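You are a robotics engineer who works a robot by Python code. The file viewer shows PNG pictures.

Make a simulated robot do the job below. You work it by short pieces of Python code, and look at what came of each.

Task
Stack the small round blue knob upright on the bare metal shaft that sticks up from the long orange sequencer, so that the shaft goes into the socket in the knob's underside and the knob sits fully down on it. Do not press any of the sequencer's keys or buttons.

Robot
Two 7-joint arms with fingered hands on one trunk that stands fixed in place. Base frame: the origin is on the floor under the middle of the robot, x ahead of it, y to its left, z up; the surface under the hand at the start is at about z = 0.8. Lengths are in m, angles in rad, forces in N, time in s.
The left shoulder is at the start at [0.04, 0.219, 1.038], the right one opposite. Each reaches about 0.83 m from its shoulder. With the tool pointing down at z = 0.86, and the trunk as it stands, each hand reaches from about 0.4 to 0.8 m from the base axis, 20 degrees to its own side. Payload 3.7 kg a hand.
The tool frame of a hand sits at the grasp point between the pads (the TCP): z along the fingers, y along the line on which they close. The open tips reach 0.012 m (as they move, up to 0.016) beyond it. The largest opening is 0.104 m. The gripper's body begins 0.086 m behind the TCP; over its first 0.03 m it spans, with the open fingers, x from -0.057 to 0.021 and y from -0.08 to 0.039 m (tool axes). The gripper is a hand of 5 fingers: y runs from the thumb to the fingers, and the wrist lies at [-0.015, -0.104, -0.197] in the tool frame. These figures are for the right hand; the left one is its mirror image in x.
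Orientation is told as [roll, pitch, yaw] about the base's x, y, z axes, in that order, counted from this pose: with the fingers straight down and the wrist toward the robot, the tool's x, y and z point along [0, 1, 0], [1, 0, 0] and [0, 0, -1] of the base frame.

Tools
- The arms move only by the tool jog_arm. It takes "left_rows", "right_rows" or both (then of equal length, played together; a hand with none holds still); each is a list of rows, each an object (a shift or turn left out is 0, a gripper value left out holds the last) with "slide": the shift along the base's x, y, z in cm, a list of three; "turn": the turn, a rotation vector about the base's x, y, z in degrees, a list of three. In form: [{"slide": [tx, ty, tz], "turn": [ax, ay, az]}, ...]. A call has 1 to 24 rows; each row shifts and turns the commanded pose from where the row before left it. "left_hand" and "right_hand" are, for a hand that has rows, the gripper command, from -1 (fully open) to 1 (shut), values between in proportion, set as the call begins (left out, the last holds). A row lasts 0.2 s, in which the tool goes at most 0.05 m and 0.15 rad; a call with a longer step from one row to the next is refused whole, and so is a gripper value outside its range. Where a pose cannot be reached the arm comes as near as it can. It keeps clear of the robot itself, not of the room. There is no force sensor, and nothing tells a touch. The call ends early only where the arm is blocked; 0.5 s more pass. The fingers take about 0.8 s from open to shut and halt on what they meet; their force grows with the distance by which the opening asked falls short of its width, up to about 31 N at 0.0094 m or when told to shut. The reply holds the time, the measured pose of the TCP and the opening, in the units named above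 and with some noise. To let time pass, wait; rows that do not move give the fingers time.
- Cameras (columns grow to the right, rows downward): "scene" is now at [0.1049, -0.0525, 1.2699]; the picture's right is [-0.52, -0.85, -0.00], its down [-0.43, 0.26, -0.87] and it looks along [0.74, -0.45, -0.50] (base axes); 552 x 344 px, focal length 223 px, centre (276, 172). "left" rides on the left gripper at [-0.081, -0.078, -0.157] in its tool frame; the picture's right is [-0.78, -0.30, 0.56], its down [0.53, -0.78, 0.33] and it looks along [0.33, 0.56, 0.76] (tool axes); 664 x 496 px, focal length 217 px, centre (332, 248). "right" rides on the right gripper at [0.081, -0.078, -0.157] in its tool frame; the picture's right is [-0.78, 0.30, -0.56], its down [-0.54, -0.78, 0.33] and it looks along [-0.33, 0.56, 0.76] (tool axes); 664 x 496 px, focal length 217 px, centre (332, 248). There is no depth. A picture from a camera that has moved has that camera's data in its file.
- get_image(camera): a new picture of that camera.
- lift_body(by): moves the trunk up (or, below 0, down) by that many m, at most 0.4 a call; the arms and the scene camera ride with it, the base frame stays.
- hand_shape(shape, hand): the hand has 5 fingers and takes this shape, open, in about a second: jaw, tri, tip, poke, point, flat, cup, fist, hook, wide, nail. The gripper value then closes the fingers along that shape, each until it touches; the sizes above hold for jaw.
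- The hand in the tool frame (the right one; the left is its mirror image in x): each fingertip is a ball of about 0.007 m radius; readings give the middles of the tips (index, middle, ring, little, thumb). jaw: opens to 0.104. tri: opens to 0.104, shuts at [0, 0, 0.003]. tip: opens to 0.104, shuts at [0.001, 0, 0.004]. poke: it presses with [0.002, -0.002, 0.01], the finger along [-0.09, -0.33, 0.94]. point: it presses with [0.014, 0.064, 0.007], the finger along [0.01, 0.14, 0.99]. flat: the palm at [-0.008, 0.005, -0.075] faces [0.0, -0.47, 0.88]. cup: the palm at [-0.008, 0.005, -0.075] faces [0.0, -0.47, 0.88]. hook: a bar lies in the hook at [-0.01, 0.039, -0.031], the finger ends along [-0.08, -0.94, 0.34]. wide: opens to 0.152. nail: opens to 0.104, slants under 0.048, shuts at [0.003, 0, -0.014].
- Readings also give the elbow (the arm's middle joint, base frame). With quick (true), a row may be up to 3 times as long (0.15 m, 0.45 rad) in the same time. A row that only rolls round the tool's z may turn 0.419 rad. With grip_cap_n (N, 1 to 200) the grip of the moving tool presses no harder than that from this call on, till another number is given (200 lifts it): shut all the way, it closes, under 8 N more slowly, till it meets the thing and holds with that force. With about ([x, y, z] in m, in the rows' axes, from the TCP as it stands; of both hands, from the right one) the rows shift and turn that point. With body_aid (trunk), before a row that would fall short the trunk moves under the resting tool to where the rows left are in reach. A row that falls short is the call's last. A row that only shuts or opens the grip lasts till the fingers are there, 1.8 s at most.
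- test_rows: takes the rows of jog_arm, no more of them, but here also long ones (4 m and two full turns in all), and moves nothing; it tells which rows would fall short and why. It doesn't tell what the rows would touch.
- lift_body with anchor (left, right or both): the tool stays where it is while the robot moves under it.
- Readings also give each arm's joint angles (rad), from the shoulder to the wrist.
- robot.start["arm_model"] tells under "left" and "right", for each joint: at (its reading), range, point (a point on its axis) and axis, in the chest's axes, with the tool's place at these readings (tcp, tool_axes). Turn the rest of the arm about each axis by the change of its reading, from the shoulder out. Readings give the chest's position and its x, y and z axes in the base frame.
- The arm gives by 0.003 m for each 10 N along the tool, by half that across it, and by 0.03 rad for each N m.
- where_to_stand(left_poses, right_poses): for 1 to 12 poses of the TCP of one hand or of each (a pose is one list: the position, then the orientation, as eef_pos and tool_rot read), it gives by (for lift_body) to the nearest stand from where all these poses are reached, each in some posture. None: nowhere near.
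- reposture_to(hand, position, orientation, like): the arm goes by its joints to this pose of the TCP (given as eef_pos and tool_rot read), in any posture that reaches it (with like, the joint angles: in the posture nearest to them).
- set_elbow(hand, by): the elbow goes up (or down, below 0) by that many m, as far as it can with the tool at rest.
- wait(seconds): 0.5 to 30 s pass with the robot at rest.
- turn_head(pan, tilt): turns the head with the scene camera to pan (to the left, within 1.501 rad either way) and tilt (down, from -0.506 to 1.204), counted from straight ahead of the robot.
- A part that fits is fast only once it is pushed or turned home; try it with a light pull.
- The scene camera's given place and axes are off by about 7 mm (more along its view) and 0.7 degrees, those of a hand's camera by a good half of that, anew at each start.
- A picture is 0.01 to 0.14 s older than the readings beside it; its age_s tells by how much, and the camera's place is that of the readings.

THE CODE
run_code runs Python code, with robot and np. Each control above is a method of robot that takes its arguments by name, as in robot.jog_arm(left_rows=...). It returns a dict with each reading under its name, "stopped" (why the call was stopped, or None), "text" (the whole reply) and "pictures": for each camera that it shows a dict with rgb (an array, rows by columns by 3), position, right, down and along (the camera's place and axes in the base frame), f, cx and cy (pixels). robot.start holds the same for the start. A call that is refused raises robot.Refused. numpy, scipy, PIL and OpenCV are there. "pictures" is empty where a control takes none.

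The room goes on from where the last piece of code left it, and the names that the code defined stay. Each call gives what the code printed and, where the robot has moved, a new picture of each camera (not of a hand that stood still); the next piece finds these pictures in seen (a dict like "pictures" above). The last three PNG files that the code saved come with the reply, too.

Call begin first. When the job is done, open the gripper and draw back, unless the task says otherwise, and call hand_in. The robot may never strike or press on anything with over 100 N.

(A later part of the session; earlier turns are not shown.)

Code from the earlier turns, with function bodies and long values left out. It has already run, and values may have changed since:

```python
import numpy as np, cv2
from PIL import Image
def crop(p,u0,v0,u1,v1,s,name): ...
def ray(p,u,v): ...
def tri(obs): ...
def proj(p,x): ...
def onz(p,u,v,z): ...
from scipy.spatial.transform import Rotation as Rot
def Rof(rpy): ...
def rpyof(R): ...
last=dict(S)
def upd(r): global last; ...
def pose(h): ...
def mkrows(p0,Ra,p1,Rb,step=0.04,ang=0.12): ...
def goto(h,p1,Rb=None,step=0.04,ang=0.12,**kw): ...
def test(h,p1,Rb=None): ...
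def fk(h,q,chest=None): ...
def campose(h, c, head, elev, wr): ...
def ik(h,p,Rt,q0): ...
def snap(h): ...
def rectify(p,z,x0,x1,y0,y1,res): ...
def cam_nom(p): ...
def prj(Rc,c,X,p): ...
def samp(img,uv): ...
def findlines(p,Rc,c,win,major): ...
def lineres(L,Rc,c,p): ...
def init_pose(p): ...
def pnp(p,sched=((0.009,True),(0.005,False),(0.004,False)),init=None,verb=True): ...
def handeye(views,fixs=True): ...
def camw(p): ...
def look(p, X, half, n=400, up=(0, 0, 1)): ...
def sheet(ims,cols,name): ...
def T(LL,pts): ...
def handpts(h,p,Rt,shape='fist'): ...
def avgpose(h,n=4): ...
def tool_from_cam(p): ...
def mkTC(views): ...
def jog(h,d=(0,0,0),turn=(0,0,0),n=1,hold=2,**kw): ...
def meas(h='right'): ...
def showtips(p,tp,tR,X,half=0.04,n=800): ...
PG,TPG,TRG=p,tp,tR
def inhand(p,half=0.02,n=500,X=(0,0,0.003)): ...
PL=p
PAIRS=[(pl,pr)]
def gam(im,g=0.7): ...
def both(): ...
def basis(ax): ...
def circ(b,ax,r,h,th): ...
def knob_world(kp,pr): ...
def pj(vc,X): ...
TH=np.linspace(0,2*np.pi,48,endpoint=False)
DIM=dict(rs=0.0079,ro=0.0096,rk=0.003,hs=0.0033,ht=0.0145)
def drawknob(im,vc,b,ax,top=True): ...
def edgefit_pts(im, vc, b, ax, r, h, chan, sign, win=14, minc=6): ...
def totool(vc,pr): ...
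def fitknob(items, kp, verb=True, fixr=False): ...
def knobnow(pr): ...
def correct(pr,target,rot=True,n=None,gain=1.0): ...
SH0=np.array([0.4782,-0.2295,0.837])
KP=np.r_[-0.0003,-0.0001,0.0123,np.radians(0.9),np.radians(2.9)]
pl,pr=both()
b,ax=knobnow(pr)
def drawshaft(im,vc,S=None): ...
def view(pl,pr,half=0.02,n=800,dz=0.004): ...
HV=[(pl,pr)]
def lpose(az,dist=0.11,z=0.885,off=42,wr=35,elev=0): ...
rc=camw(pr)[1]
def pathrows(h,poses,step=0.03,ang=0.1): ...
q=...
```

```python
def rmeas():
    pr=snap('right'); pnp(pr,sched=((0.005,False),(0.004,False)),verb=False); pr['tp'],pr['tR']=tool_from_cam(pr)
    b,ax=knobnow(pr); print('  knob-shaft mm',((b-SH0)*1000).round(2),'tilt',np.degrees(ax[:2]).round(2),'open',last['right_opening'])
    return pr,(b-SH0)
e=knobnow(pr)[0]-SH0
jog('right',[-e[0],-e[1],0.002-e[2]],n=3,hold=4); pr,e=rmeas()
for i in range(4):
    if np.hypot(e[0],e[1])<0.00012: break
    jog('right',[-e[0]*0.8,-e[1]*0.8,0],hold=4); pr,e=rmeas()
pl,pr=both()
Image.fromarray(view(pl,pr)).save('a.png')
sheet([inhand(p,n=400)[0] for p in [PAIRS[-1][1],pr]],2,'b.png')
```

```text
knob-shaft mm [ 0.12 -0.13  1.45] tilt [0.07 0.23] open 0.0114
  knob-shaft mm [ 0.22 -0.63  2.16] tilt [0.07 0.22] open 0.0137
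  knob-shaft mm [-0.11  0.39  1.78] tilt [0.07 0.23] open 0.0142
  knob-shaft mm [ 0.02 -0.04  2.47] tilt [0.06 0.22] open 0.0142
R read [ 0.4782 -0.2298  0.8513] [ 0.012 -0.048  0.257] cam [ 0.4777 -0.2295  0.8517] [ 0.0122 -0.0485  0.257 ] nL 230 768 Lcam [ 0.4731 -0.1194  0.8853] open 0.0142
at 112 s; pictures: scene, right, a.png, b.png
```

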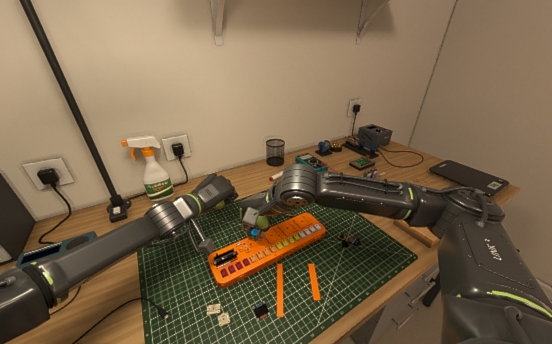

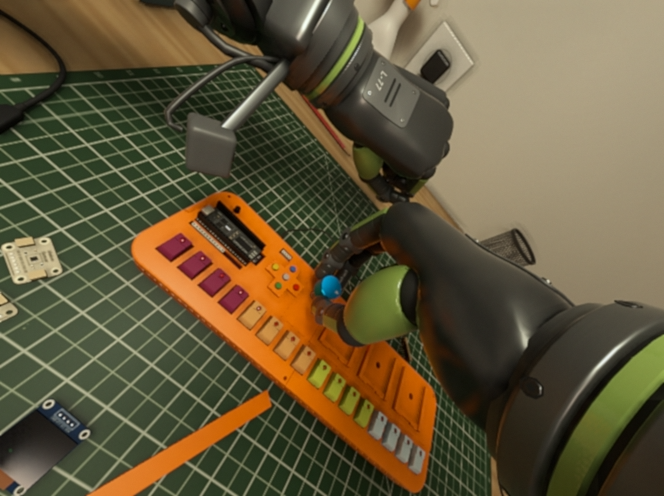

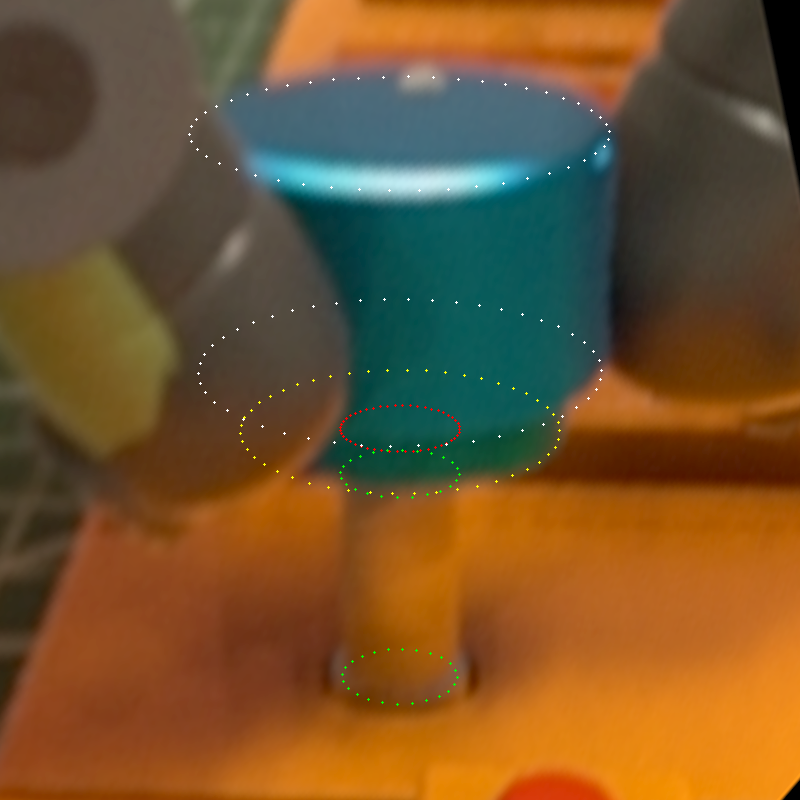

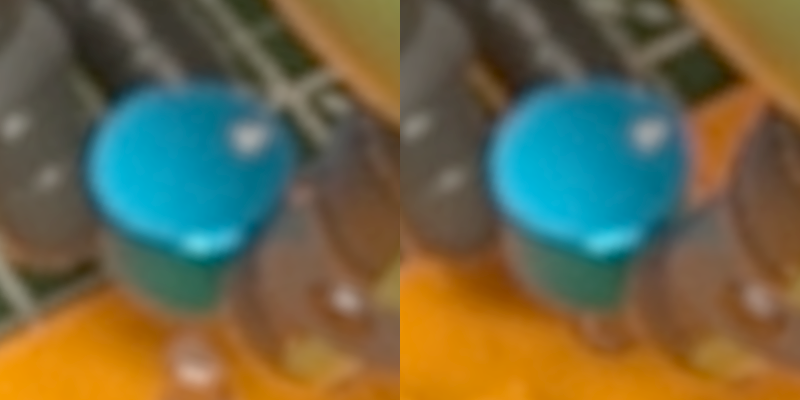

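```python
def dotpx(p,X,half=0.004):
    im,vc=look(p,X,half,160); f=cv2.GaussianBlur(im.astype(np.float32),(0,0),2)
    w=f.min(-1); yy,xx=np.mgrid[:160,:160]+0.5
    m=np.hypot(xx-80,yy-80)<45
    k=np.unravel_index(np.argmax(np.where(m,w,0)),w.shape); bg=np.median(w[m]); th=bg+0.55*(w[k]-bg)
    n,lab=cv2.connectedComponents(((w>th)&m).astype(np.uint8)); ww=(w-th)*(lab==lab[k])
    u,v=(ww*xx).sum()/ww.sum(),(ww*yy).sum()/ww.sum()
    im=gam(im); cv2.circle(im,(int(u),int(v)),2,(255,0,0),-1)
    return vc,u,v,im
DOT=np.array([-0.0062,-0.0015,-0.0037])
def dot3(pl,pr):
    X=pr['tp']+pr['tR']@DOT
    a=dotpx(pl,X); c=dotpx(pr,X); Y,res=tri([a[:3],c[:3]])
    return Y,pr['tR'].T@(Y-pr['tp']),res,[a[3],c[3]]
ims=[]
for a_,b_ in [PAIRS[4],HV[0],(pl,pr)]:
    Y,Yt,res,im=dot3(a_,b_); print(Yt*1000,res); ims+=im
sheet(ims,6,'a.png')
# right-camera-only dot position over the whole history (tool frame, at fixed height)
for q in [PG,PL]+[b for a,b in PAIRS]+[HV[0][1],pr]:
    if 'tp' not in q: q['tp'],q['tR']=tool_from_cam(q)
    vc,u,v,_=dotpx(q,q['tp']+q['tR']@DOT); print((onz(totool(vc,q),u,v,DOT[2])*1000).round(2))
```

```text
[-5.2878 -1.6173 -3.7502] [array([0.02, 0.01]), array([-0.01, -0.02])]
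[-5.7244 -1.2422 -3.6023] [array([0.83, 0.62]), array([-0.34, -0.97])]
[-5.3528 -1.5175 -4.3233] [array([0.89, 0.69]), array([-0.35, -1.07])]
[-5.5  -1.57 -3.7 ]
[-5.69 -1.21 -3.7 ]
[-5.55 -1.08 -3.7 ]
[-5.52 -0.75 -3.7 ]
[-5.48 -1.27 -3.7 ]
[-5.49 -1.27 -3.7 ]
[-5.32 -1.59 -3.7 ]
[-5.64 -1.34 -3.7 ]
[-5.67 -1.27 -3.7 ]
at 112 s; pictures: a.png
```

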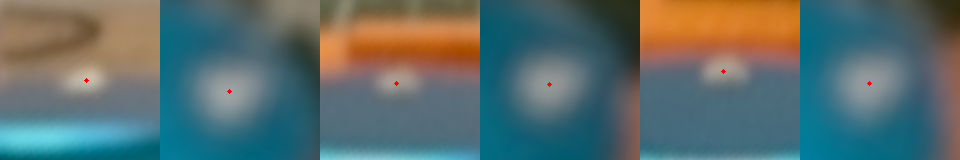

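```python
D2B=np.array([0.00515,0.0011,0.016])
def full(verb=True,w=0.5):
    global KP
    if w: upd(robot.wait(seconds=w))
    pl=snap('left'); pr=snap('right')
    pnp(pl,sched=((0.005,False),(0.004,False)),verb=False); pnp(pr,sched=((0.005,False),(0.004,False)),verb=False); pr['tp'],pr['tR']=tool_from_cam(pr)
    Y,Yt,res,im=dot3(pl,pr); KP[:3]=Yt+D2B
    b,ax=knobnow(pr)
    if verb: print('t',last['time'],'dot(tool)',(Yt*1000).round(2),'knob-shaft',((b-SH0)*1000).round(2),'tcp',((pr['tp']-SH0)*1000).round(2),'res',np.round(np.abs(res).max(),1),'open',last['right_opening'])
    return pl,pr,b-SH0
DOT=np.array([-0.0055,-0.0014,-0.004])
for i in range(8): pl,pr,e=full()
Image.fromarray(view(pl,pr)).save('a.png')
```

```text
t 112.9 dot(tool) [-5.43 -1.48 -4.29] knob-shaft [-0.33 -0.1   3.  ] tcp [-0.54 -0.02 14.72] res 1.4 open 0.0142
t 113.4 dot(tool) [-5.85 -1.05 -4.3 ] knob-shaft [ 0.2  -0.37  3.04] tcp [-0.53  0.01 14.73] res 0.7 open 0.0142
t 114.0 dot(tool) [-5.87 -1.05 -4.27] knob-shaft [ 0.21 -0.38  3.  ] tcp [-0.53  0.02 14.73] res 0.8 open 0.0142
t 114.5 dot(tool) [-5.82 -1.06 -4.3 ] knob-shaft [ 0.19 -0.34  3.04] tcp [-0.53  0.02 14.73] res 0.6 open 0.0142
t 115.0 dot(tool) [-5.84 -1.07 -4.33] knob-shaft [ 0.19 -0.36  3.07] tcp [-0.53  0.02 14.73] res 0.7 open 0.0142
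t 115.5 dot(tool) [-5.85 -1.04 -4.27] knob-shaft [ 0.22 -0.37  3.01] tcp [-0.53  0.01 14.72] res 0.8 open 0.0137
t 116.0 dot(tool) [-5.38 -1.9  -3.89] knob-shaft [-0.72 -0.12  2.58] tcp [-0.54  0.01 14.72] res 1.1 open 0.012
t 116.5 dot(tool) [-5.36 -1.93 -3.88] knob-shaft [-0.74 -0.12  2.59] tcp [-0.52 -0.   14.73] res 1.1 open 0.012
at 116 s; pictures: scene, a.png
```

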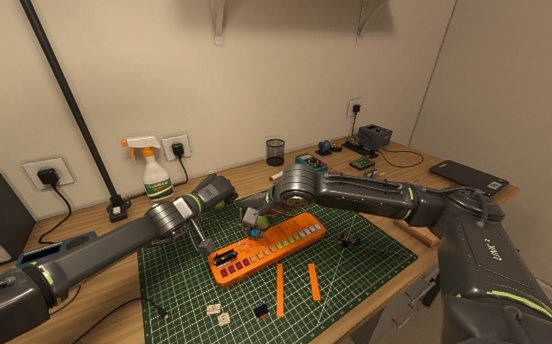

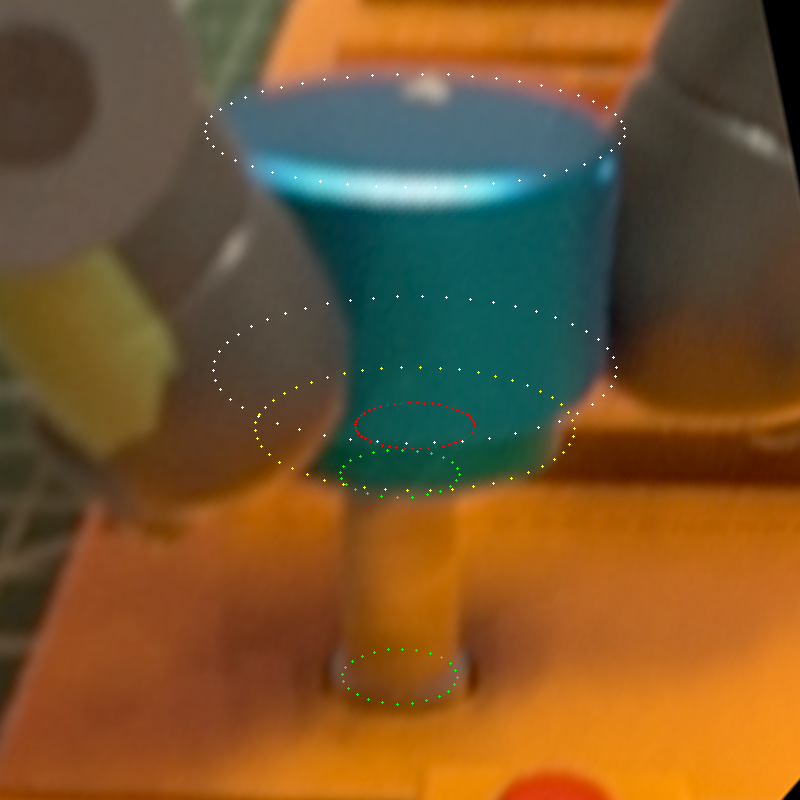

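```python
TCPT=np.array([-0.00035,0.0002])  # wanted tcp xy relative to shaft
ims=[]
for k,dz in enumerate((-0.0018,-0.0012,-0.001,-0.001)):
    t_=pr['tp']-SH0; c=np.clip((TCPT-t_[:2])*0.6,-0.0004,0.0004)
    jog('right',[c[0],c[1],dz],n=2,hold=3)
    pl,pr,e=full(w=0); ims.append(view(pl,pr,n=600))
sheet(ims,2,'a.png')
```

```text
t 117.6 dot(tool) [-5.76 -1.52 -3.88] knob-shaft [-0.14 -0.9   0.57] tcp [-0.42 -0.5  12.7 ] res 0.1 open 0.0119
t 118.7 dot(tool) [-5.75 -1.34 -4.32] knob-shaft [0.19 0.41 0.54] tcp [-0.24  0.77 12.23] res 0.4 open 0.0119
t 119.8 dot(tool) [-5.63 -1.32 -4.48] knob-shaft [0.19 0.45 0.58] tcp [-0.23  0.69 12.11] res 0.9 open 0.0119
t 120.9 dot(tool) [-5.36 -1.21 -4.95] knob-shaft [0.34 0.48 0.6 ] tcp [-0.12  0.41 11.64] res 0.3 open 0.0119
at 121 s; pictures: scene, right, a.png
```

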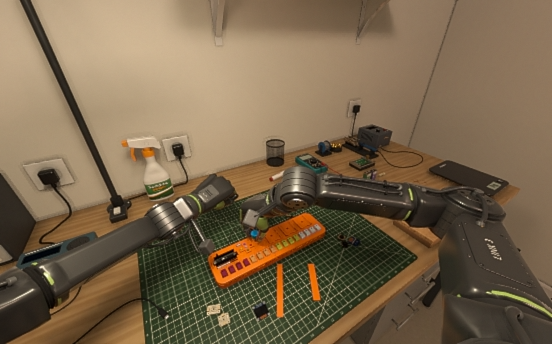

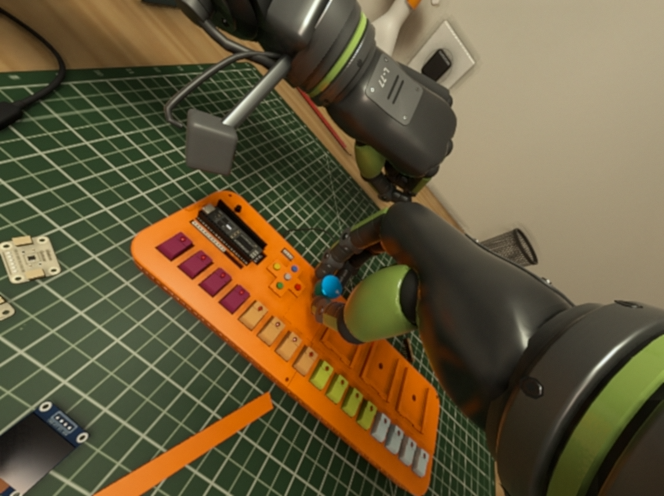

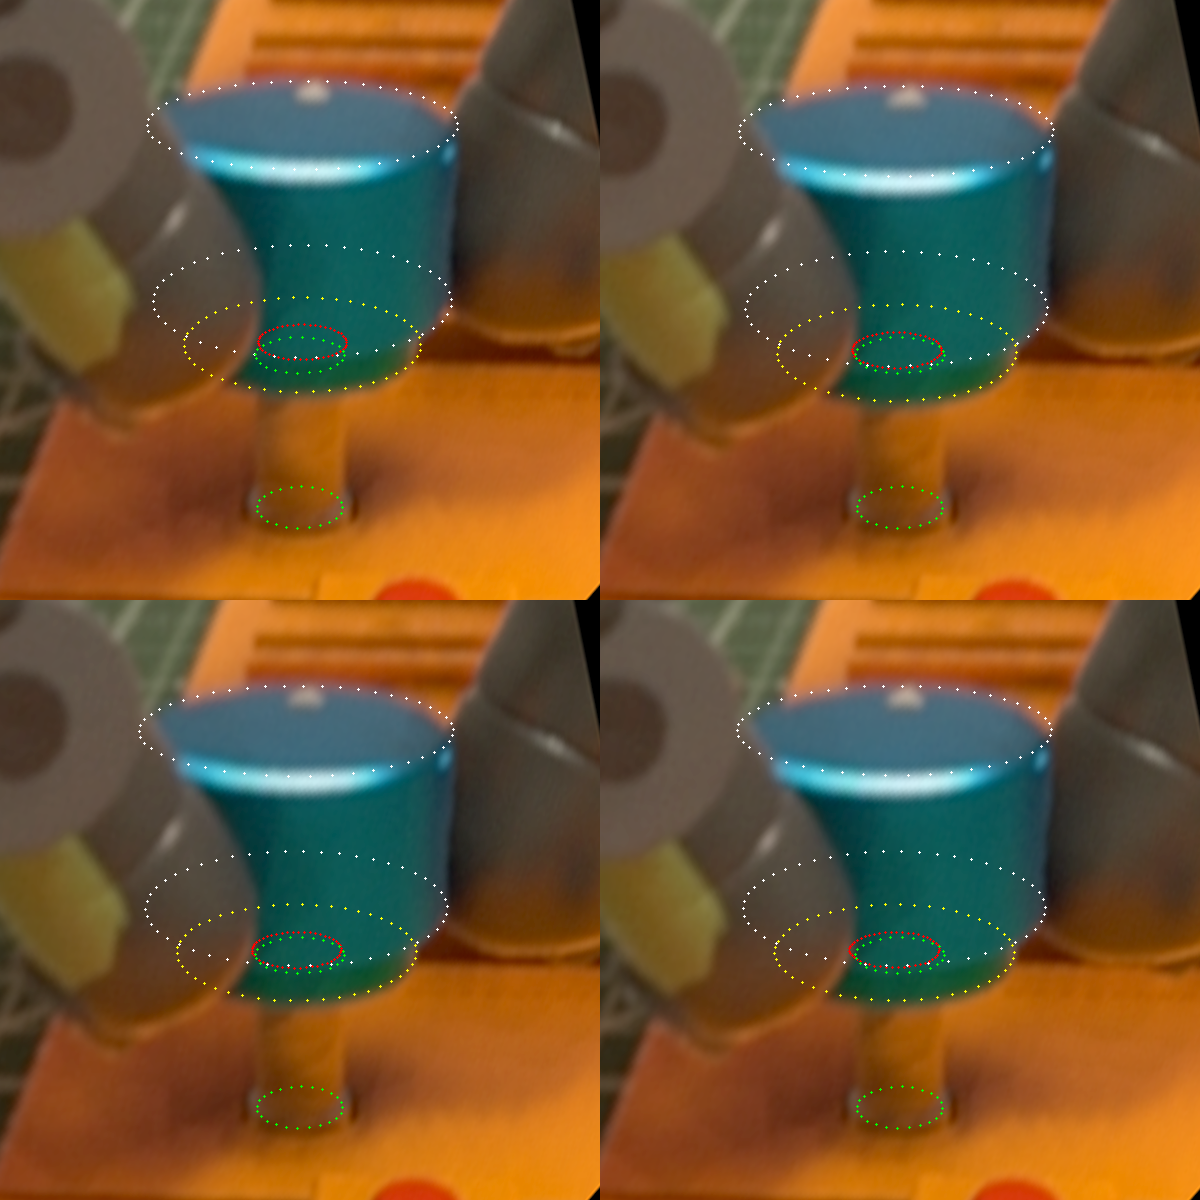

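```python
jog('right',[0,0,0.008],n=4,hold=3); pl,pr,e=full()
Image.fromarray(view(pl,pr,n=600)).save('a.png')
pA0,RA0=pose('left')
goto('left',pA0+[0,0.05,0.06],RA0,step=0.02)
pH,RH=campose('left',(0.42,0.03,1.07),-35,-5,35)
print(pH); test('left',pH,RH)
q=np.array(last['left_joint angles']); print(q)
qa,e=ik('left',pH,RH,q); print(qa,e)
qb,e=ik('left',pH,RH,np.array([qa[0],qa[1],qa[2],qa[3],qa[4]+np.pi,-qa[5],qa[6]+np.pi])); print(qb,e)
qq=qb
for az in (95,110,125,140,155):
    p1,R1=lpose(az,dist=0.11,z=0.885); qq,e=ik('left',p1,R1,qq); pts=fk('left',qq)[2]
    print(az,qq,round(e,3),pts[3],pts[5])
```

```text
t 122.9 dot(tool) [-5.45 -1.54 -4.11] knob-shaft [ 0.41 -0.83  5.68] tcp [ 0.24 -0.74 17.58] res 0.1 open 0.0119
left [ 0.6409 -0.1714  0.932 ] [ 0.682 -0.596 -1.565] 0.0
[ 0.5923 -0.0507  1.0394]
every row is in reach
left fingertips at the last pose, as now bent (base frame): [[0.551, -0.029, 1.075], [0.562, -0.021, 1.081], [0.57, -0.011, 1.09], [0.576, -0.004, 1.099], [0.567, -0.068, 1.052]]
[ 1.646  0.133 -1.817  1.169 -2.25  -0.019 -2.862]
[ 2.0327  0.4866 -1.9222  1.6362 -2.0043  0.1806 -2.8115] 1.4477198916669337e-05
[ 2.0328  0.4866 -1.9219  1.6366  1.1372 -0.181   0.3303] 3.930067289978893e-08
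95 [ 1.4486 -0.0225 -1.7166  1.0031  0.9083  0.0138  0.0773] 0.0 [0.3549 0.1916 1.0004] [ 0.5186 -0.0459  0.9462]
110 [ 1.1437  0.0528 -1.2619  1.2973  0.2163 -0.4737  0.3135] 0.0 [0.3328 0.2161 0.9157] [ 0.4697 -0.0417  0.9462]
125 [ 1.0129  0.0477 -1.1741  1.4919 -0.1026 -0.8419  0.4729] 0.0 [0.3148 0.215  0.8801] [ 0.4214 -0.0503  0.9462]
140 [ 0.9351 -0.0032 -1.1702  1.6017 -0.3219 -1.1929  0.5629] 0.0 [0.301  0.1989 0.8597] [ 0.377  -0.0711  0.9462]
155 [ 0.8863 -0.0953 -1.1977  1.626  -0.5079 -1.5203  0.614 ] 0.0 [0.289  0.1696 0.8489] [ 0.3394 -0.1027  0.9462]
at 124 s; pictures: scene, right, left, a.png
```

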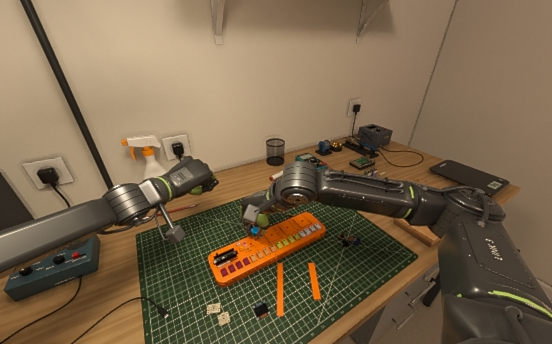

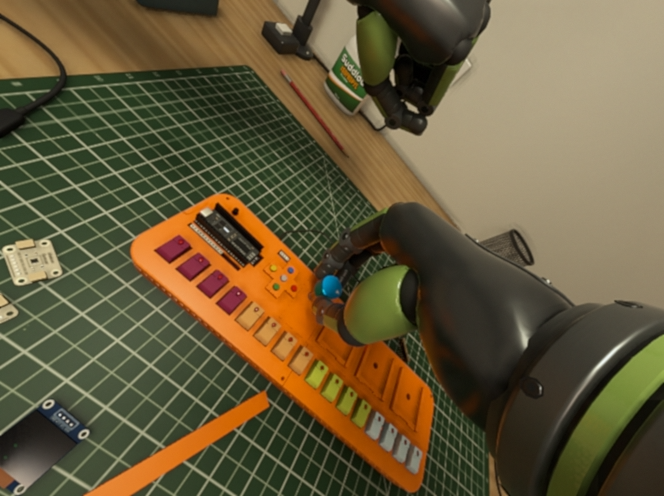

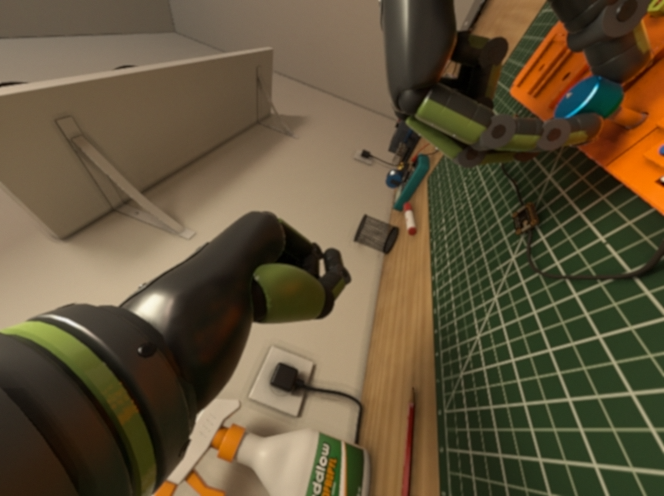

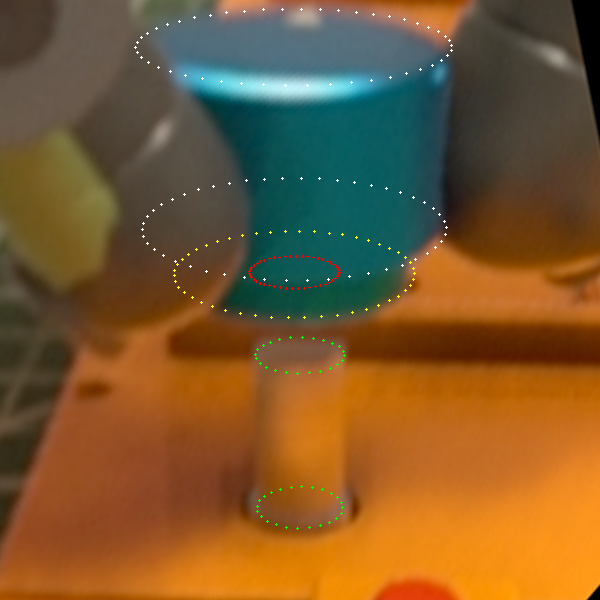

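```python
goto('left',pH,RH,step=0.03)
q=np.array(last['left_joint angles']); print(q,last['left_elbow'])
qb,e=ik('left',pH,RH,np.array([q[0],q[1],q[2],q[3],q[4]+np.pi,-q[5],q[6]+np.pi])); print(qb,e)
try:
    r=upd(robot.reposture_to(hand='left',position=list(map(float,pH)),orientation=list(map(float,rpyof(RH))),like=list(map(float,qb))))
    print(r['text'])
except robot.Refused as ex: print('refused',ex)
```

```text
left [ 0.5925 -0.05    1.0387] [ 0.604 -0.536 -1.401] 0.0
[ 2.093  0.469 -2.005  1.639 -2.143  0.127 -2.618] [0.2971, 0.3468, 1.1795]
[ 2.081   0.4651 -1.9983  1.6355  0.9909 -0.132   0.5231] 8.639750498793114e-07
time: 131.2
left_eef_pos: [0.5928, -0.0518, 1.0392]
left_tool_rot: [0.606, -0.534, -1.403]
left_opening: 0.0
left_shape: fist
left_fingertips: [[-0.0047, -0.006, -0.0584], [0.0103, -0.0073, -0.058], [0.0251, -0.0099, -0.062], [0.0374, -0.0098, -0.0669], [-0.02, 0.0181, -0.018]]
left_joint angles: [2.103, 0.463, -2.016, 1.635, 1.033, -0.12, 0.497]
left_elbow: [0.2958, 0.345, 1.1839]
right_eef_pos: [0.4782, -0.2295, 0.8561]
right_tool_rot: [0.014, -0.049, 0.257]
right_opening: 0.0139
right_shape: tri
right_fingertips: [[0.0082, 0.0127, 0.004], [-0.0099, 0.0128, 0.0036], [-0.0254, -0.0044, -0.0647], [-0.0369, -0.0056, -0.0704], [-0.0001, -0.0154, 0.0019]]
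right_joint angles: [1.276, 1.134, -1.199, 2.114, 1.066, -1.183, 0.754]
right_elbow: [0.1846, -0.5013, 1.0063]
trunk travel left (down, up): [-0.278, 0.193]
chest position: [0.0022, -0.0008, 1.0409]
chest axes: [[1.0, 0.0, -0.0017], [0.0, 1.0, 0.0011], [0.0017, -0.0011, 1.0]]
head pan, tilt: [-0.548, 0.522]
at 131 s; pictures: scene, left
```

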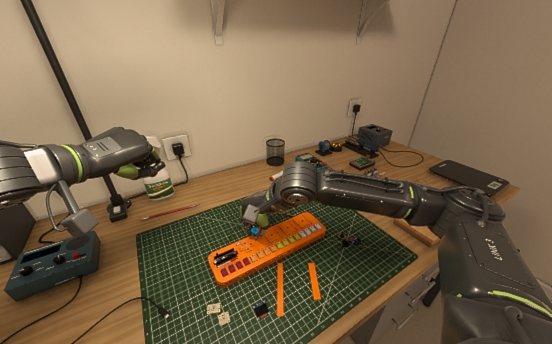

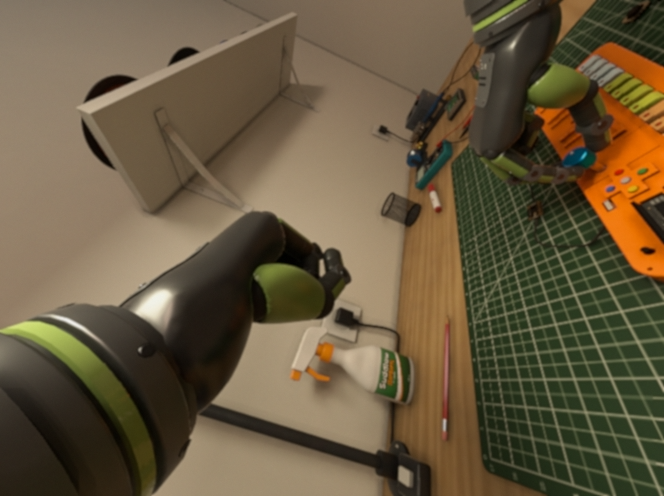

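```python
def lgo(az,**k):
    p1,R1=lpose(az,**k); goto('left',p1,R1,step=0.02,ang=0.08); print('   elbow',last['left_elbow'],last['left_joint angles'])
    return last['left_elbow'][2]>0.94 and not last['stopped']
ok=lgo(110,dist=0.20,z=0.96) and lgo(115,dist=0.14,z=0.90,elev=5) and lgo(125,dist=0.115,z=0.88,elev=7)
print(ok)
pl,pr,e=full(); Image.fromarray(view(pl,pr)).save('a.png'); BV=[(pl,pr)]
```

```text
left [ 0.5924 -0.0995  0.9475] [ 0.688 -0.606 -1.316] 0.0
   elbow [0.3405, 0.3231, 1.0149] [1.475, 0.396, -1.511, 1.705, 0.283, -0.559, 0.682]
left [ 0.6044 -0.1477  0.901 ] [ 0.76  -0.652 -1.287] 0.0
   elbow [0.3417, 0.267, 0.9532] [1.281, 0.213, -1.452, 1.557, -0.058, -0.634, 0.775]
left [ 0.6055 -0.1457  0.8877] [ 0.798 -0.68  -1.123] 0.0
   elbow [0.3335, 0.2374, 0.9234] [1.178, 0.126, -1.41, 1.546, -0.246, -0.867, 0.815]
False
t 135.6 dot(tool) [-5.55 -1.33 -4.69] knob-shaft [ 0.68 -0.24  6.62] tcp [ 0.3  -0.09 17.93] res 0.7 open 0.0139
at 136 s; pictures: scene, left, a.png
```

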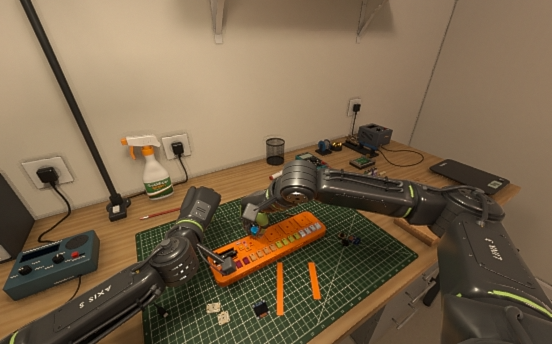

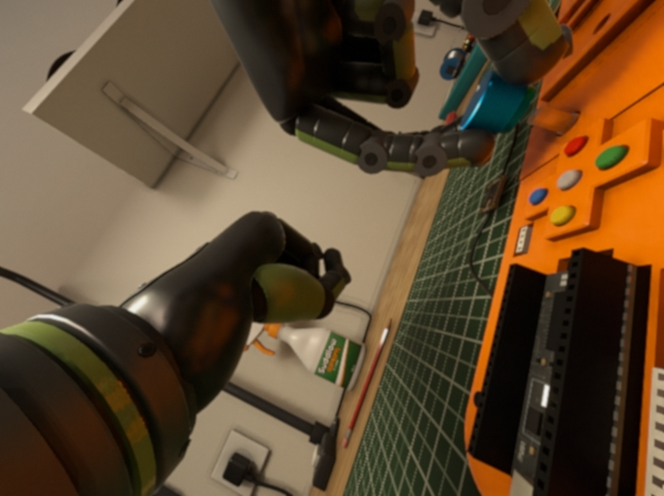

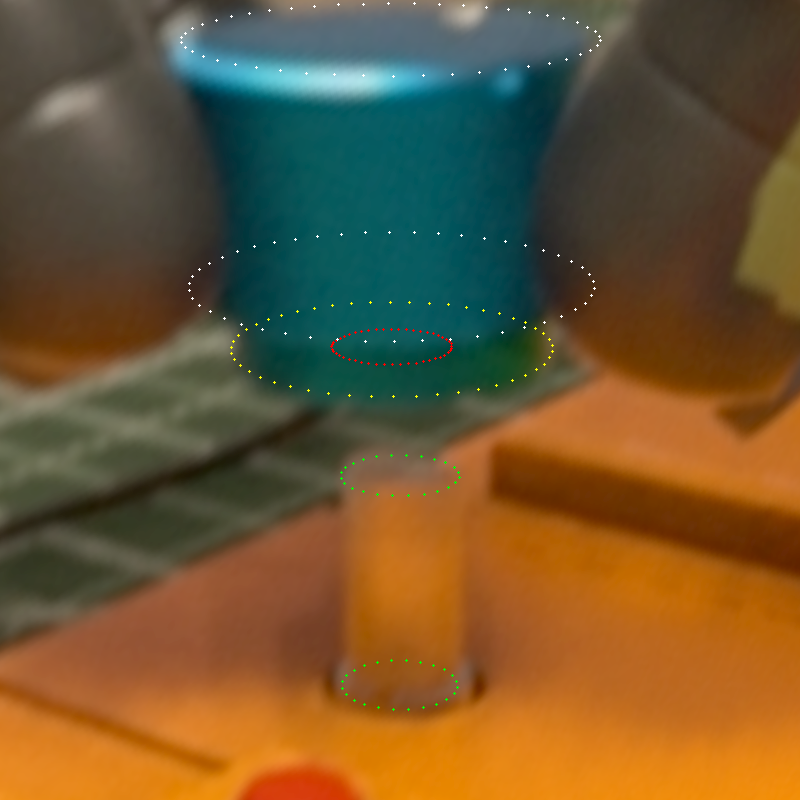

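```python
print(len(pl['L']),camw(pl)[1],pl['position'])
r=upd(robot.set_elbow(hand='left',by=0.10)); print(r['left_elbow'],r['left_joint angles'])
ok=lgo(140,dist=0.115,z=0.878,elev=9) and lgo(155,dist=0.11,z=0.868,elev=12)
print(ok)
pl,pr,e=full(); Image.fromarray(view(pl,pr)).save('a.png'); BV.append((pl,pr)); print(len(pl['L']),camw(pl)[1],pl['position'])
```

```text
179 [ 0.4097 -0.1375  0.8789] [ 0.4112 -0.1364  0.8793]
[0.3568, 0.235, 1.0175] [1.499, 0.108, -1.829, 1.539, -0.197, -0.944, 1.274]
left [ 0.5793 -0.1182  0.8948] [ 0.839 -0.701 -0.893] 0.0
   elbow [0.3554, 0.2168, 1.006] [1.47, 0.058, -1.798, 1.648, -0.152, -1.358, 1.192]
left [ 0.5499 -0.0952  0.8921] [ 0.886 -0.733 -0.659] 0.0
   elbow [0.3496, 0.1834, 0.9807] [1.393, -0.051, -1.778, 1.637, -0.192, -1.735, 1.138]
True
t 140.2 dot(tool) [-4.16 -1.99 -4.95] knob-shaft [-0.32  0.83  6.88] tcp [ 0.31 -0.19 17.95] res 19.7 open 0.0122
156 [ 0.3757 -0.1857  0.8669] [ 0.3776 -0.1818  0.8679]
at 140 s; pictures: scene, left, a.png
```

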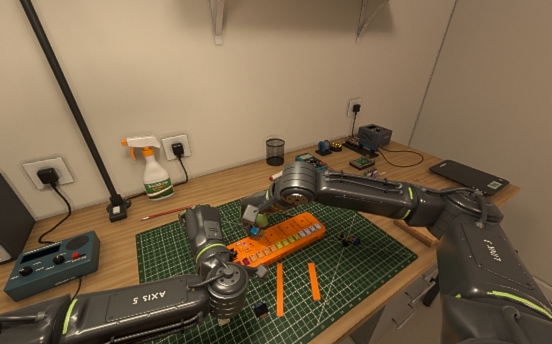

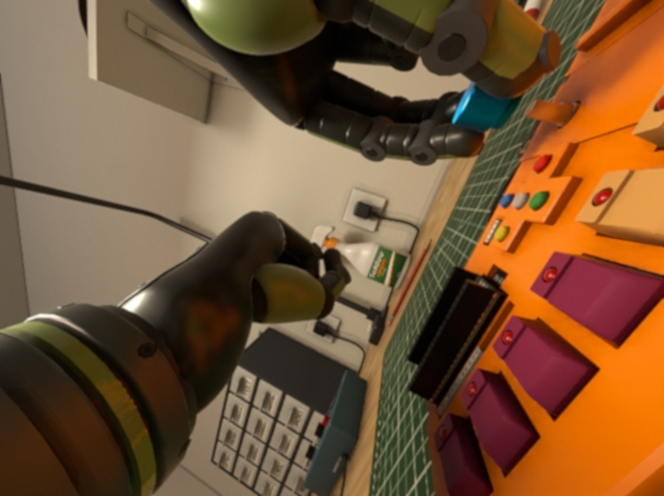

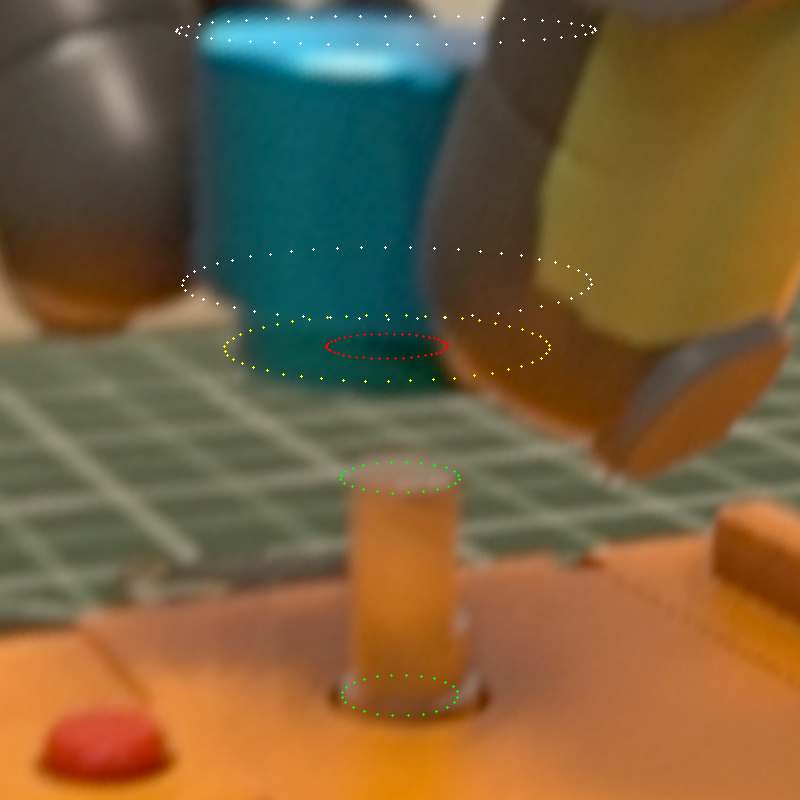

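```python
PB=pl
def viewB(p):
    q=dict(p); q['Rm'],q['cm']=PB['Rm'],PB['cm']
    return look(q,SH0+[0,0,0.004],0.02,800)[0]
def blue(im):
    f=im.astype(np.float32); return cv2.GaussianBlur(np.clip((f[...,2]-f[...,0])/(f[...,2]+f[...,0]+10),0,0.6),(0,0),2)
REFB=viewB(PB)
def trackB(im):
    # shaft foot (static) and the knob's lower-left part, against the reference picture
    def tm(a,b,box,rng):
        x0,y0,x1,y1=box; t=a[y0:y1,x0:x1]; bp=cv2.copyMakeBorder(b,rng,rng,rng,rng,cv2.BORDER_REPLICATE)
        m=cv2.matchTemplate(bp[y0:y1+2*rng,x0:x1+2*rng],t,cv2.TM_CCOEFF_NORMED); k=np.unravel_index(m.argmax(),m.shape)
        return k[1]-rng,k[0]-rng
    s=tm(REFB[...,1].astype(np.float32),im[...,1].astype(np.float32),(20,690,190,795),25)
    kb=tm(blue(REFB),blue(im),(170,250,380,410),330); kt=tm(blue(REFB),blue(im),(170,0,380,150),330)
    return dict(cam=s,left_mm=round((409+s[0]-399-kb[0])/20,2),top_left_mm=round((409+s[0]-399-kt[0])/20,2),down_mm=round((kb[1]-s[1])/20,2),top_down=round((kt[1]-s[1])/20,2))
LOG=[]
def st(verb=True):
    pl=snap('left'); pr=snap('right'); pnp(pr,sched=((0.005,False),(0.004,False)),verb=False); pr['tp'],pr['tR']=tool_from_cam(pr)
    im=viewB(pl); t=trackB(im); tc=(pr['tp']-SH0)*1000
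    vc,u,v,_=dotpx(pr,pr['tp']+pr['tR']@DOT); dt=onz(totool(vc,pr),u,v,-0.0045)*1000
    if verb: print(round(last['time'],1),'tcp',tc.round(2),t,'dot',dt[:2].round(2))
    LOG.append((gam(im),pl,pr)); return tc,t
tc,t=st()
jog('right',[-0.00046,-0.0003,-0.0045],n=3,hold=3); tc,t=st()
for i in range(3):
    ex=-0.15-tc[0]; ey=-0.45-tc[1]
    if abs(ex)<0.12 and abs(ey)<0.25: break
    jog('right',[ex*0.0008,ey*0.0005,0],hold=3); tc,t=st()
sheet([LOG[0][0],LOG[-1][0]],2,'a.png')
```

```text
140.2 tcp [ 0.31 -0.19 17.95] {'cam': (np.int64(0), np.int64(0)), 'left_mm': np.float64(10.4), 'top_left_mm': np.float64(-11.8), 'down_mm': np.float64(-13.2), 'top_down': np.float64(-16.2)} dot [-5.22 -2.32]
141.4 tcp [-0.53 -0.41 13.32] {'cam': (np.int64(3), np.int64(0)), 'left_mm': np.float64(0.9), 'top_left_mm': np.float64(-3.9), 'down_mm': np.float64(-16.5), 'top_down': np.float64(-3.5)} dot [-5.89 -1.5 ]
142.3 tcp [-0.85  0.59 12.97] {'cam': (np.int64(2), np.int64(0)), 'left_mm': np.float64(3.6), 'top_left_mm': np.float64(-10.0), 'down_mm': np.float64(-15.95), 'top_down': np.float64(-3.0)} dot [-5.9  -1.52]
143.2 tcp [ 0.06 -0.32 12.58] {'cam': (np.int64(1), np.int64(0)), 'left_mm': np.float64(2.0), 'top_left_mm': np.float64(1.1), 'down_mm': np.float64(-15.7), 'top_down': np.float64(-2.85)} dot [-5.9  -1.53]
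144.1 tcp [ 0.13 -0.83 13.26] {'cam': (np.int64(2), np.int64(0)), 'left_mm': np.float64(1.5), 'top_left_mm': np.float64(1.05), 'down_mm': np.float64(-16.5), 'top_down': np.float64(-3.5)} dot [-5.88 -1.5 ]
at 144 s; pictures: scene, right, a.png
```

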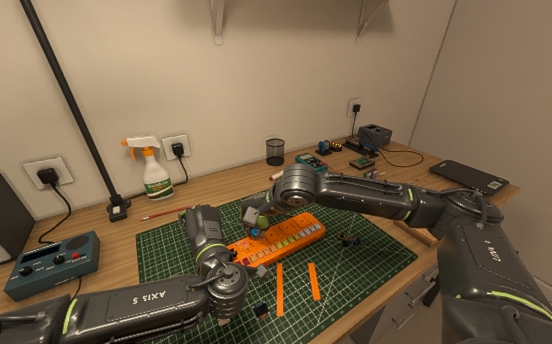

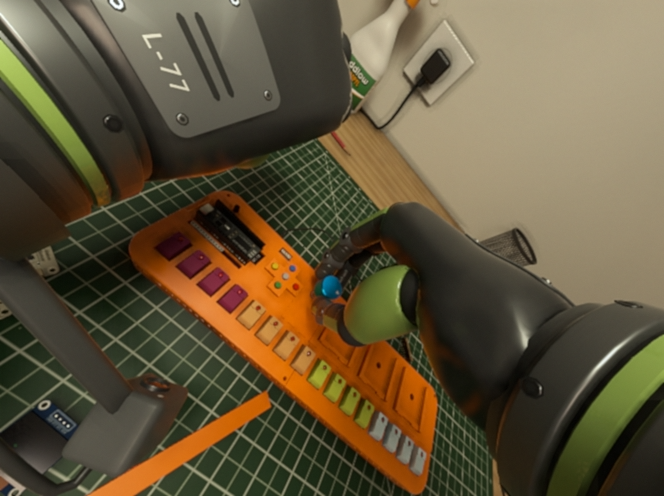

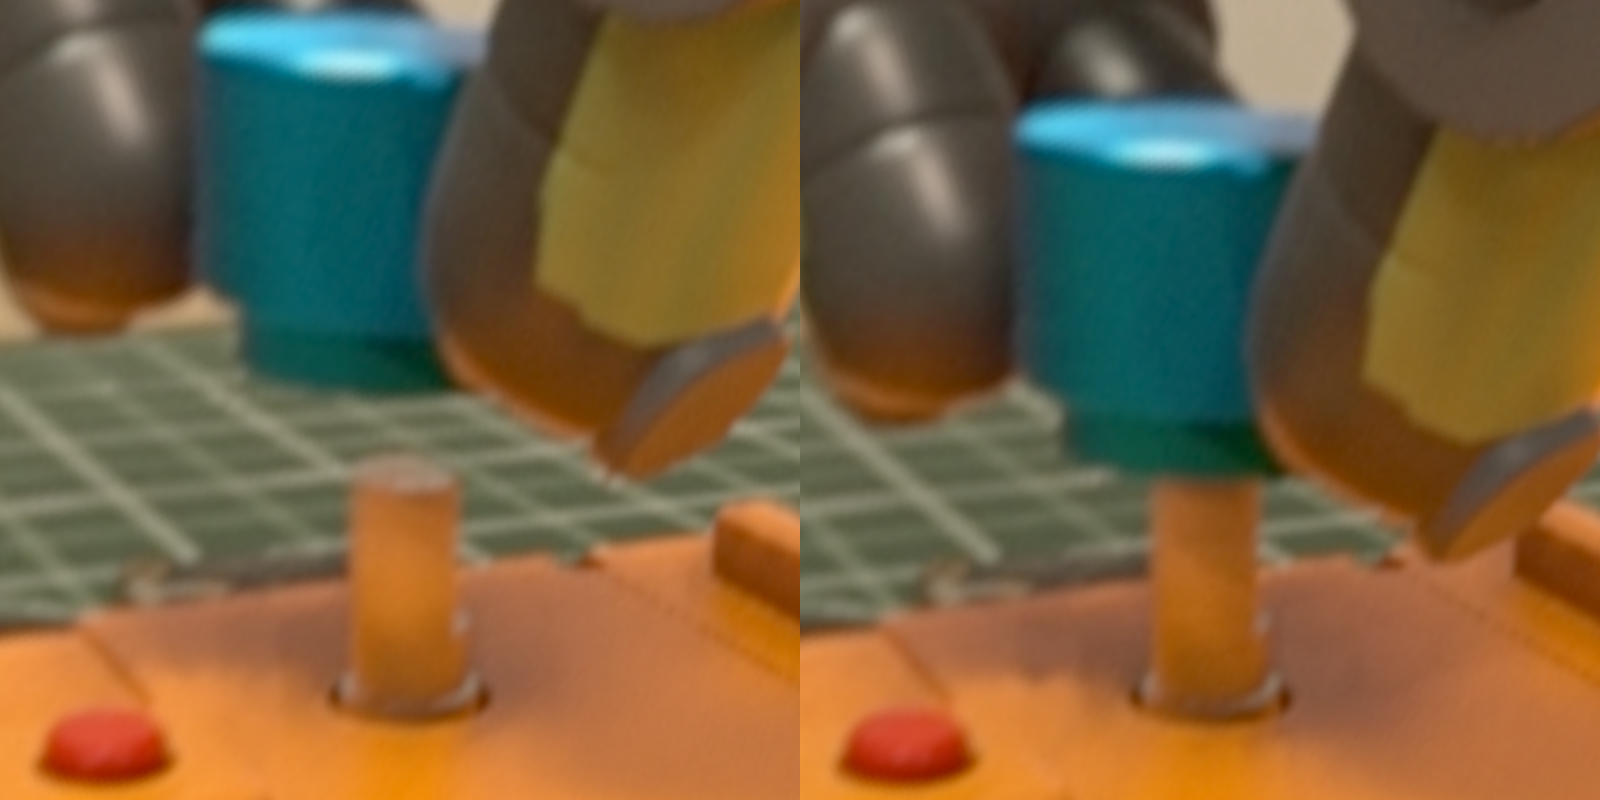

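```python
def trackB(im):
    def tm(a,b,box,rx,ry):
        x0,y0,x1,y1=box; t=np.ascontiguousarray(a[y0:y1,x0:x1]); bp=cv2.copyMakeBorder(b,ry,ry,rx,rx,cv2.BORDER_REPLICATE)
        m=cv2.matchTemplate(np.ascontiguousarray(bp[y0:y1+2*ry,x0:x1+2*rx]),t,cv2.TM_SQDIFF); k=np.unravel_index(m.argmin(),m.shape)
        return int(k[1]-rx),int(k[0]-ry)
    g=lambda a:(a[...,1]/(a[...,0]+10.)).astype(np.float32)
    s=tm(g(REFB),g(im),(20,690,190,795),20,20)
    kb=tm(blue(REFB),blue(im),(170,250,380,410),50,330); kt=tm(blue(REFB),blue(im),(170,0,380,150),50,330)
    return dict(cam=s,left=round((409+s[0]-399-kb[0])/20,2),top_left=round((409+s[0]-399-kt[0])/20,2),down=round((kb[1]-s[1])/20,2),top_down=round((kt[1]-s[1])/20,2))
for im,a,b in LOG: print(((b['tp']-SH0)*1000).round(2),trackB(viewB(a)))
```

```text
[ 0.31 -0.19 17.95] {'cam': (0, 0), 'left': 0.5, 'top_left': 0.5, 'down': 0.0, 'top_down': 0.0}
[-0.53 -0.41 13.32] {'cam': (2, 0), 'left': -0.3, 'top_left': -0.15, 'down': 4.3, 'top_down': 4.6}
[-0.85  0.59 12.97] {'cam': (2, 0), 'left': 0.55, 'top_left': 0.7, 'down': 4.9, 'top_down': 5.05}
[ 0.06 -0.32 12.58] {'cam': (1, 0), 'left': -0.05, 'top_left': 0.15, 'down': 4.95, 'top_down': 5.3}
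[ 0.13 -0.83 13.26] {'cam': (2, 0), 'left': -0.35, 'top_left': -0.35, 'down': 4.1, 'top_down': 4.5}
at 144 s; pictures: none, as the robot has not moved
```

```python
jog('right',[-0.00025,0.0002,-0.0008],n=2,hold=3); tc,t=st()
jog('right',[0,0,-0.0009],n=2,hold=3); tc,t=st()
for i in range(4):
    if t['down']>6.8: break
    lat=-t['left']; ex=-0.15-tc[0]; ey=(lat-0.42*ex)/0.91
    dz=-0.0004 if i<2 else 0
    jog('right',[np.clip(ex*0.0007,-3e-4,3e-4),np.clip(ey*0.0007,-4e-4,4e-4),dz],n=2,hold=3); tc,t=st()
sheet([LOG[-2][0],LOG[-1][0]],2,'a.png')
```

```text
145.2 tcp [ 0.17 -1.13 11.93] {'cam': (2, 0), 'left': -0.65, 'top_left': -0.7, 'down': 5.35, 'top_down': 5.9} dot [-5.87 -1.51]
146.3 tcp [-0.03 -0.72 11.33] {'cam': (1, 0), 'left': -0.5, 'top_left': -0.35, 'down': 6.1, 'top_down': 6.5} dot [-5.91 -1.5 ]
147.4 tcp [-0.63 -0.59 11.08] {'cam': (3, 0), 'left': -0.5, 'top_left': -0.3, 'down': 6.45, 'top_down': 6.8} dot [-5.94 -1.23]
148.5 tcp [-0.13 -0.25 10.65] {'cam': (0, 0), 'left': -0.05, 'top_left': 0.1, 'down': 6.8, 'top_down': 7.25} dot [-5.87 -1.24]
149.6 tcp [-0.13 -0.18 10.73] {'cam': (2, 0), 'left': -0.05, 'top_left': 0.15, 'down': 6.75, 'top_down': 7.2} dot [-5.84 -1.27]
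150.7 tcp [-0.11 -0.2  10.73] {'cam': (1, 0), 'left': -0.05, 'top_left': 0.1, 'down': 6.75, 'top_down': 7.2} dot [-5.87 -1.28]
at 151 s; pictures: scene, a.png
```

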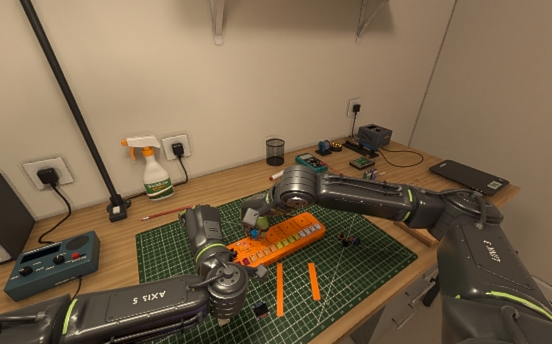

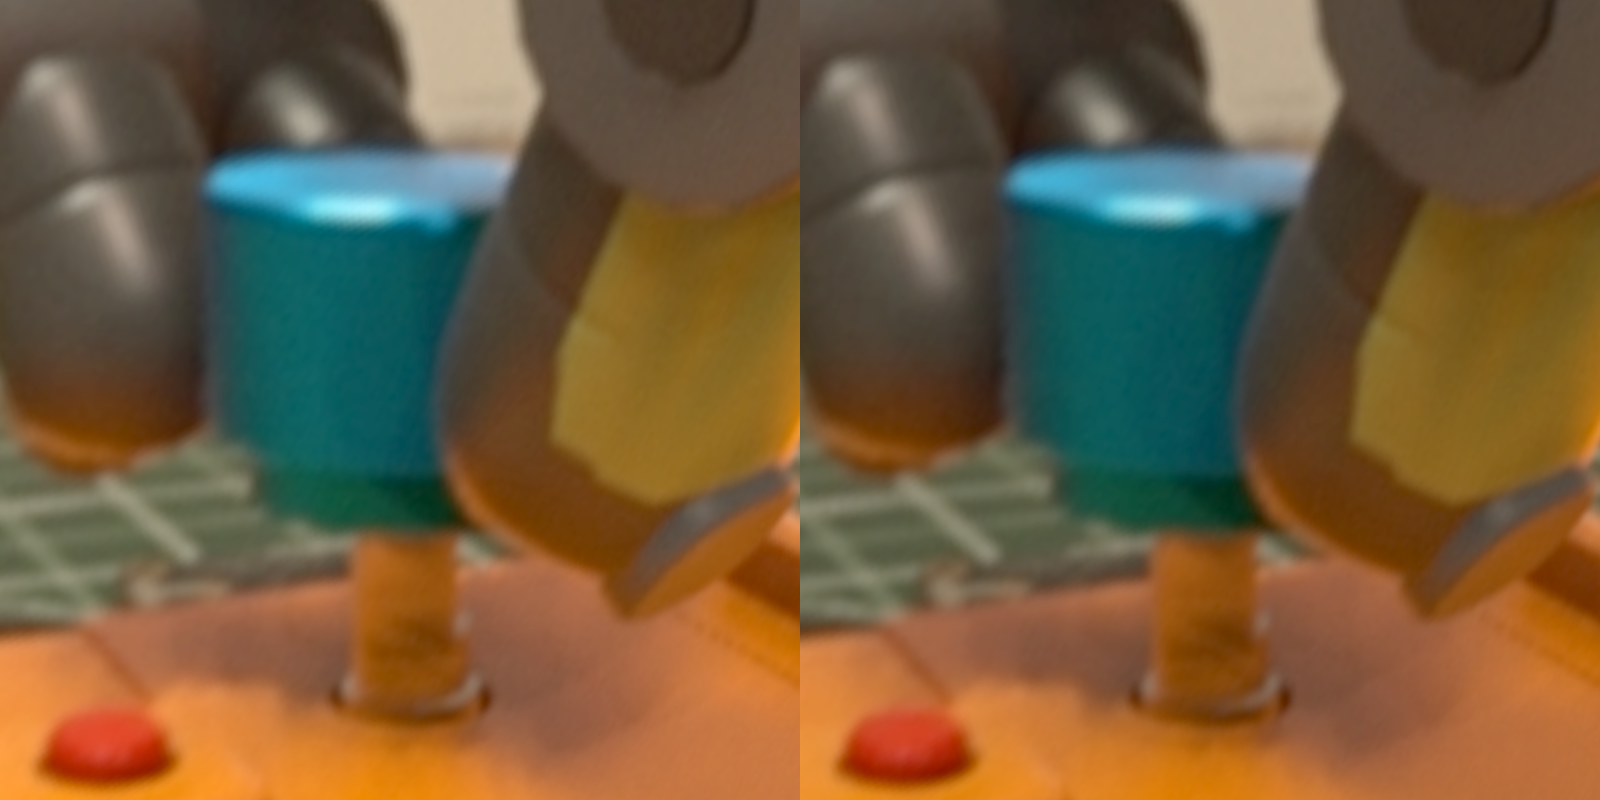

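```python
n0=len(LOG)
for i in range(4):
    z0,d0=tc[2],t['top_down']
    ex=-0.15-tc[0]; ey=-0.25-tc[1]
    jog('right',[np.clip(ex*0.0004,-2e-4,2e-4),np.clip(ey*0.0004,-2e-4,2e-4),-0.0015],n=3,hold=3); tc,t=st()
    if t['top_down']-d0<0.5: print('lagging'); break
sheet([cv2.resize(l[0],(600,600),interpolation=cv2.INTER_AREA) for l in LOG[n0:]],2,'a.png')
```

```text
152.0 tcp [-0.07 -0.63  9.37] {'cam': (2, -1), 'left': -0.5, 'top_left': -0.25, 'down': 8.0, 'top_down': 8.55} dot [-5.87 -1.26]
153.3 tcp [-0.18  0.24  8.49] {'cam': (-3, 0), 'left': -0.1, 'top_left': 0.3, 'down': 9.25, 'top_down': 9.55} dot [-5.66 -2.03]
154.6 tcp [-0.2  -0.04  7.21] {'cam': (1, 0), 'left': -0.3, 'top_left': -0.15, 'down': 10.6, 'top_down': 10.95} dot [-5.45 -2.21]
156.1 tcp [-0.23  0.29  4.9 ] {'cam': (-4, 0), 'left': -0.45, 'top_left': -0.1, 'down': 12.95, 'top_down': 13.45} dot [-5.75 -2.04]
at 156 s; pictures: scene, right, a.png
```

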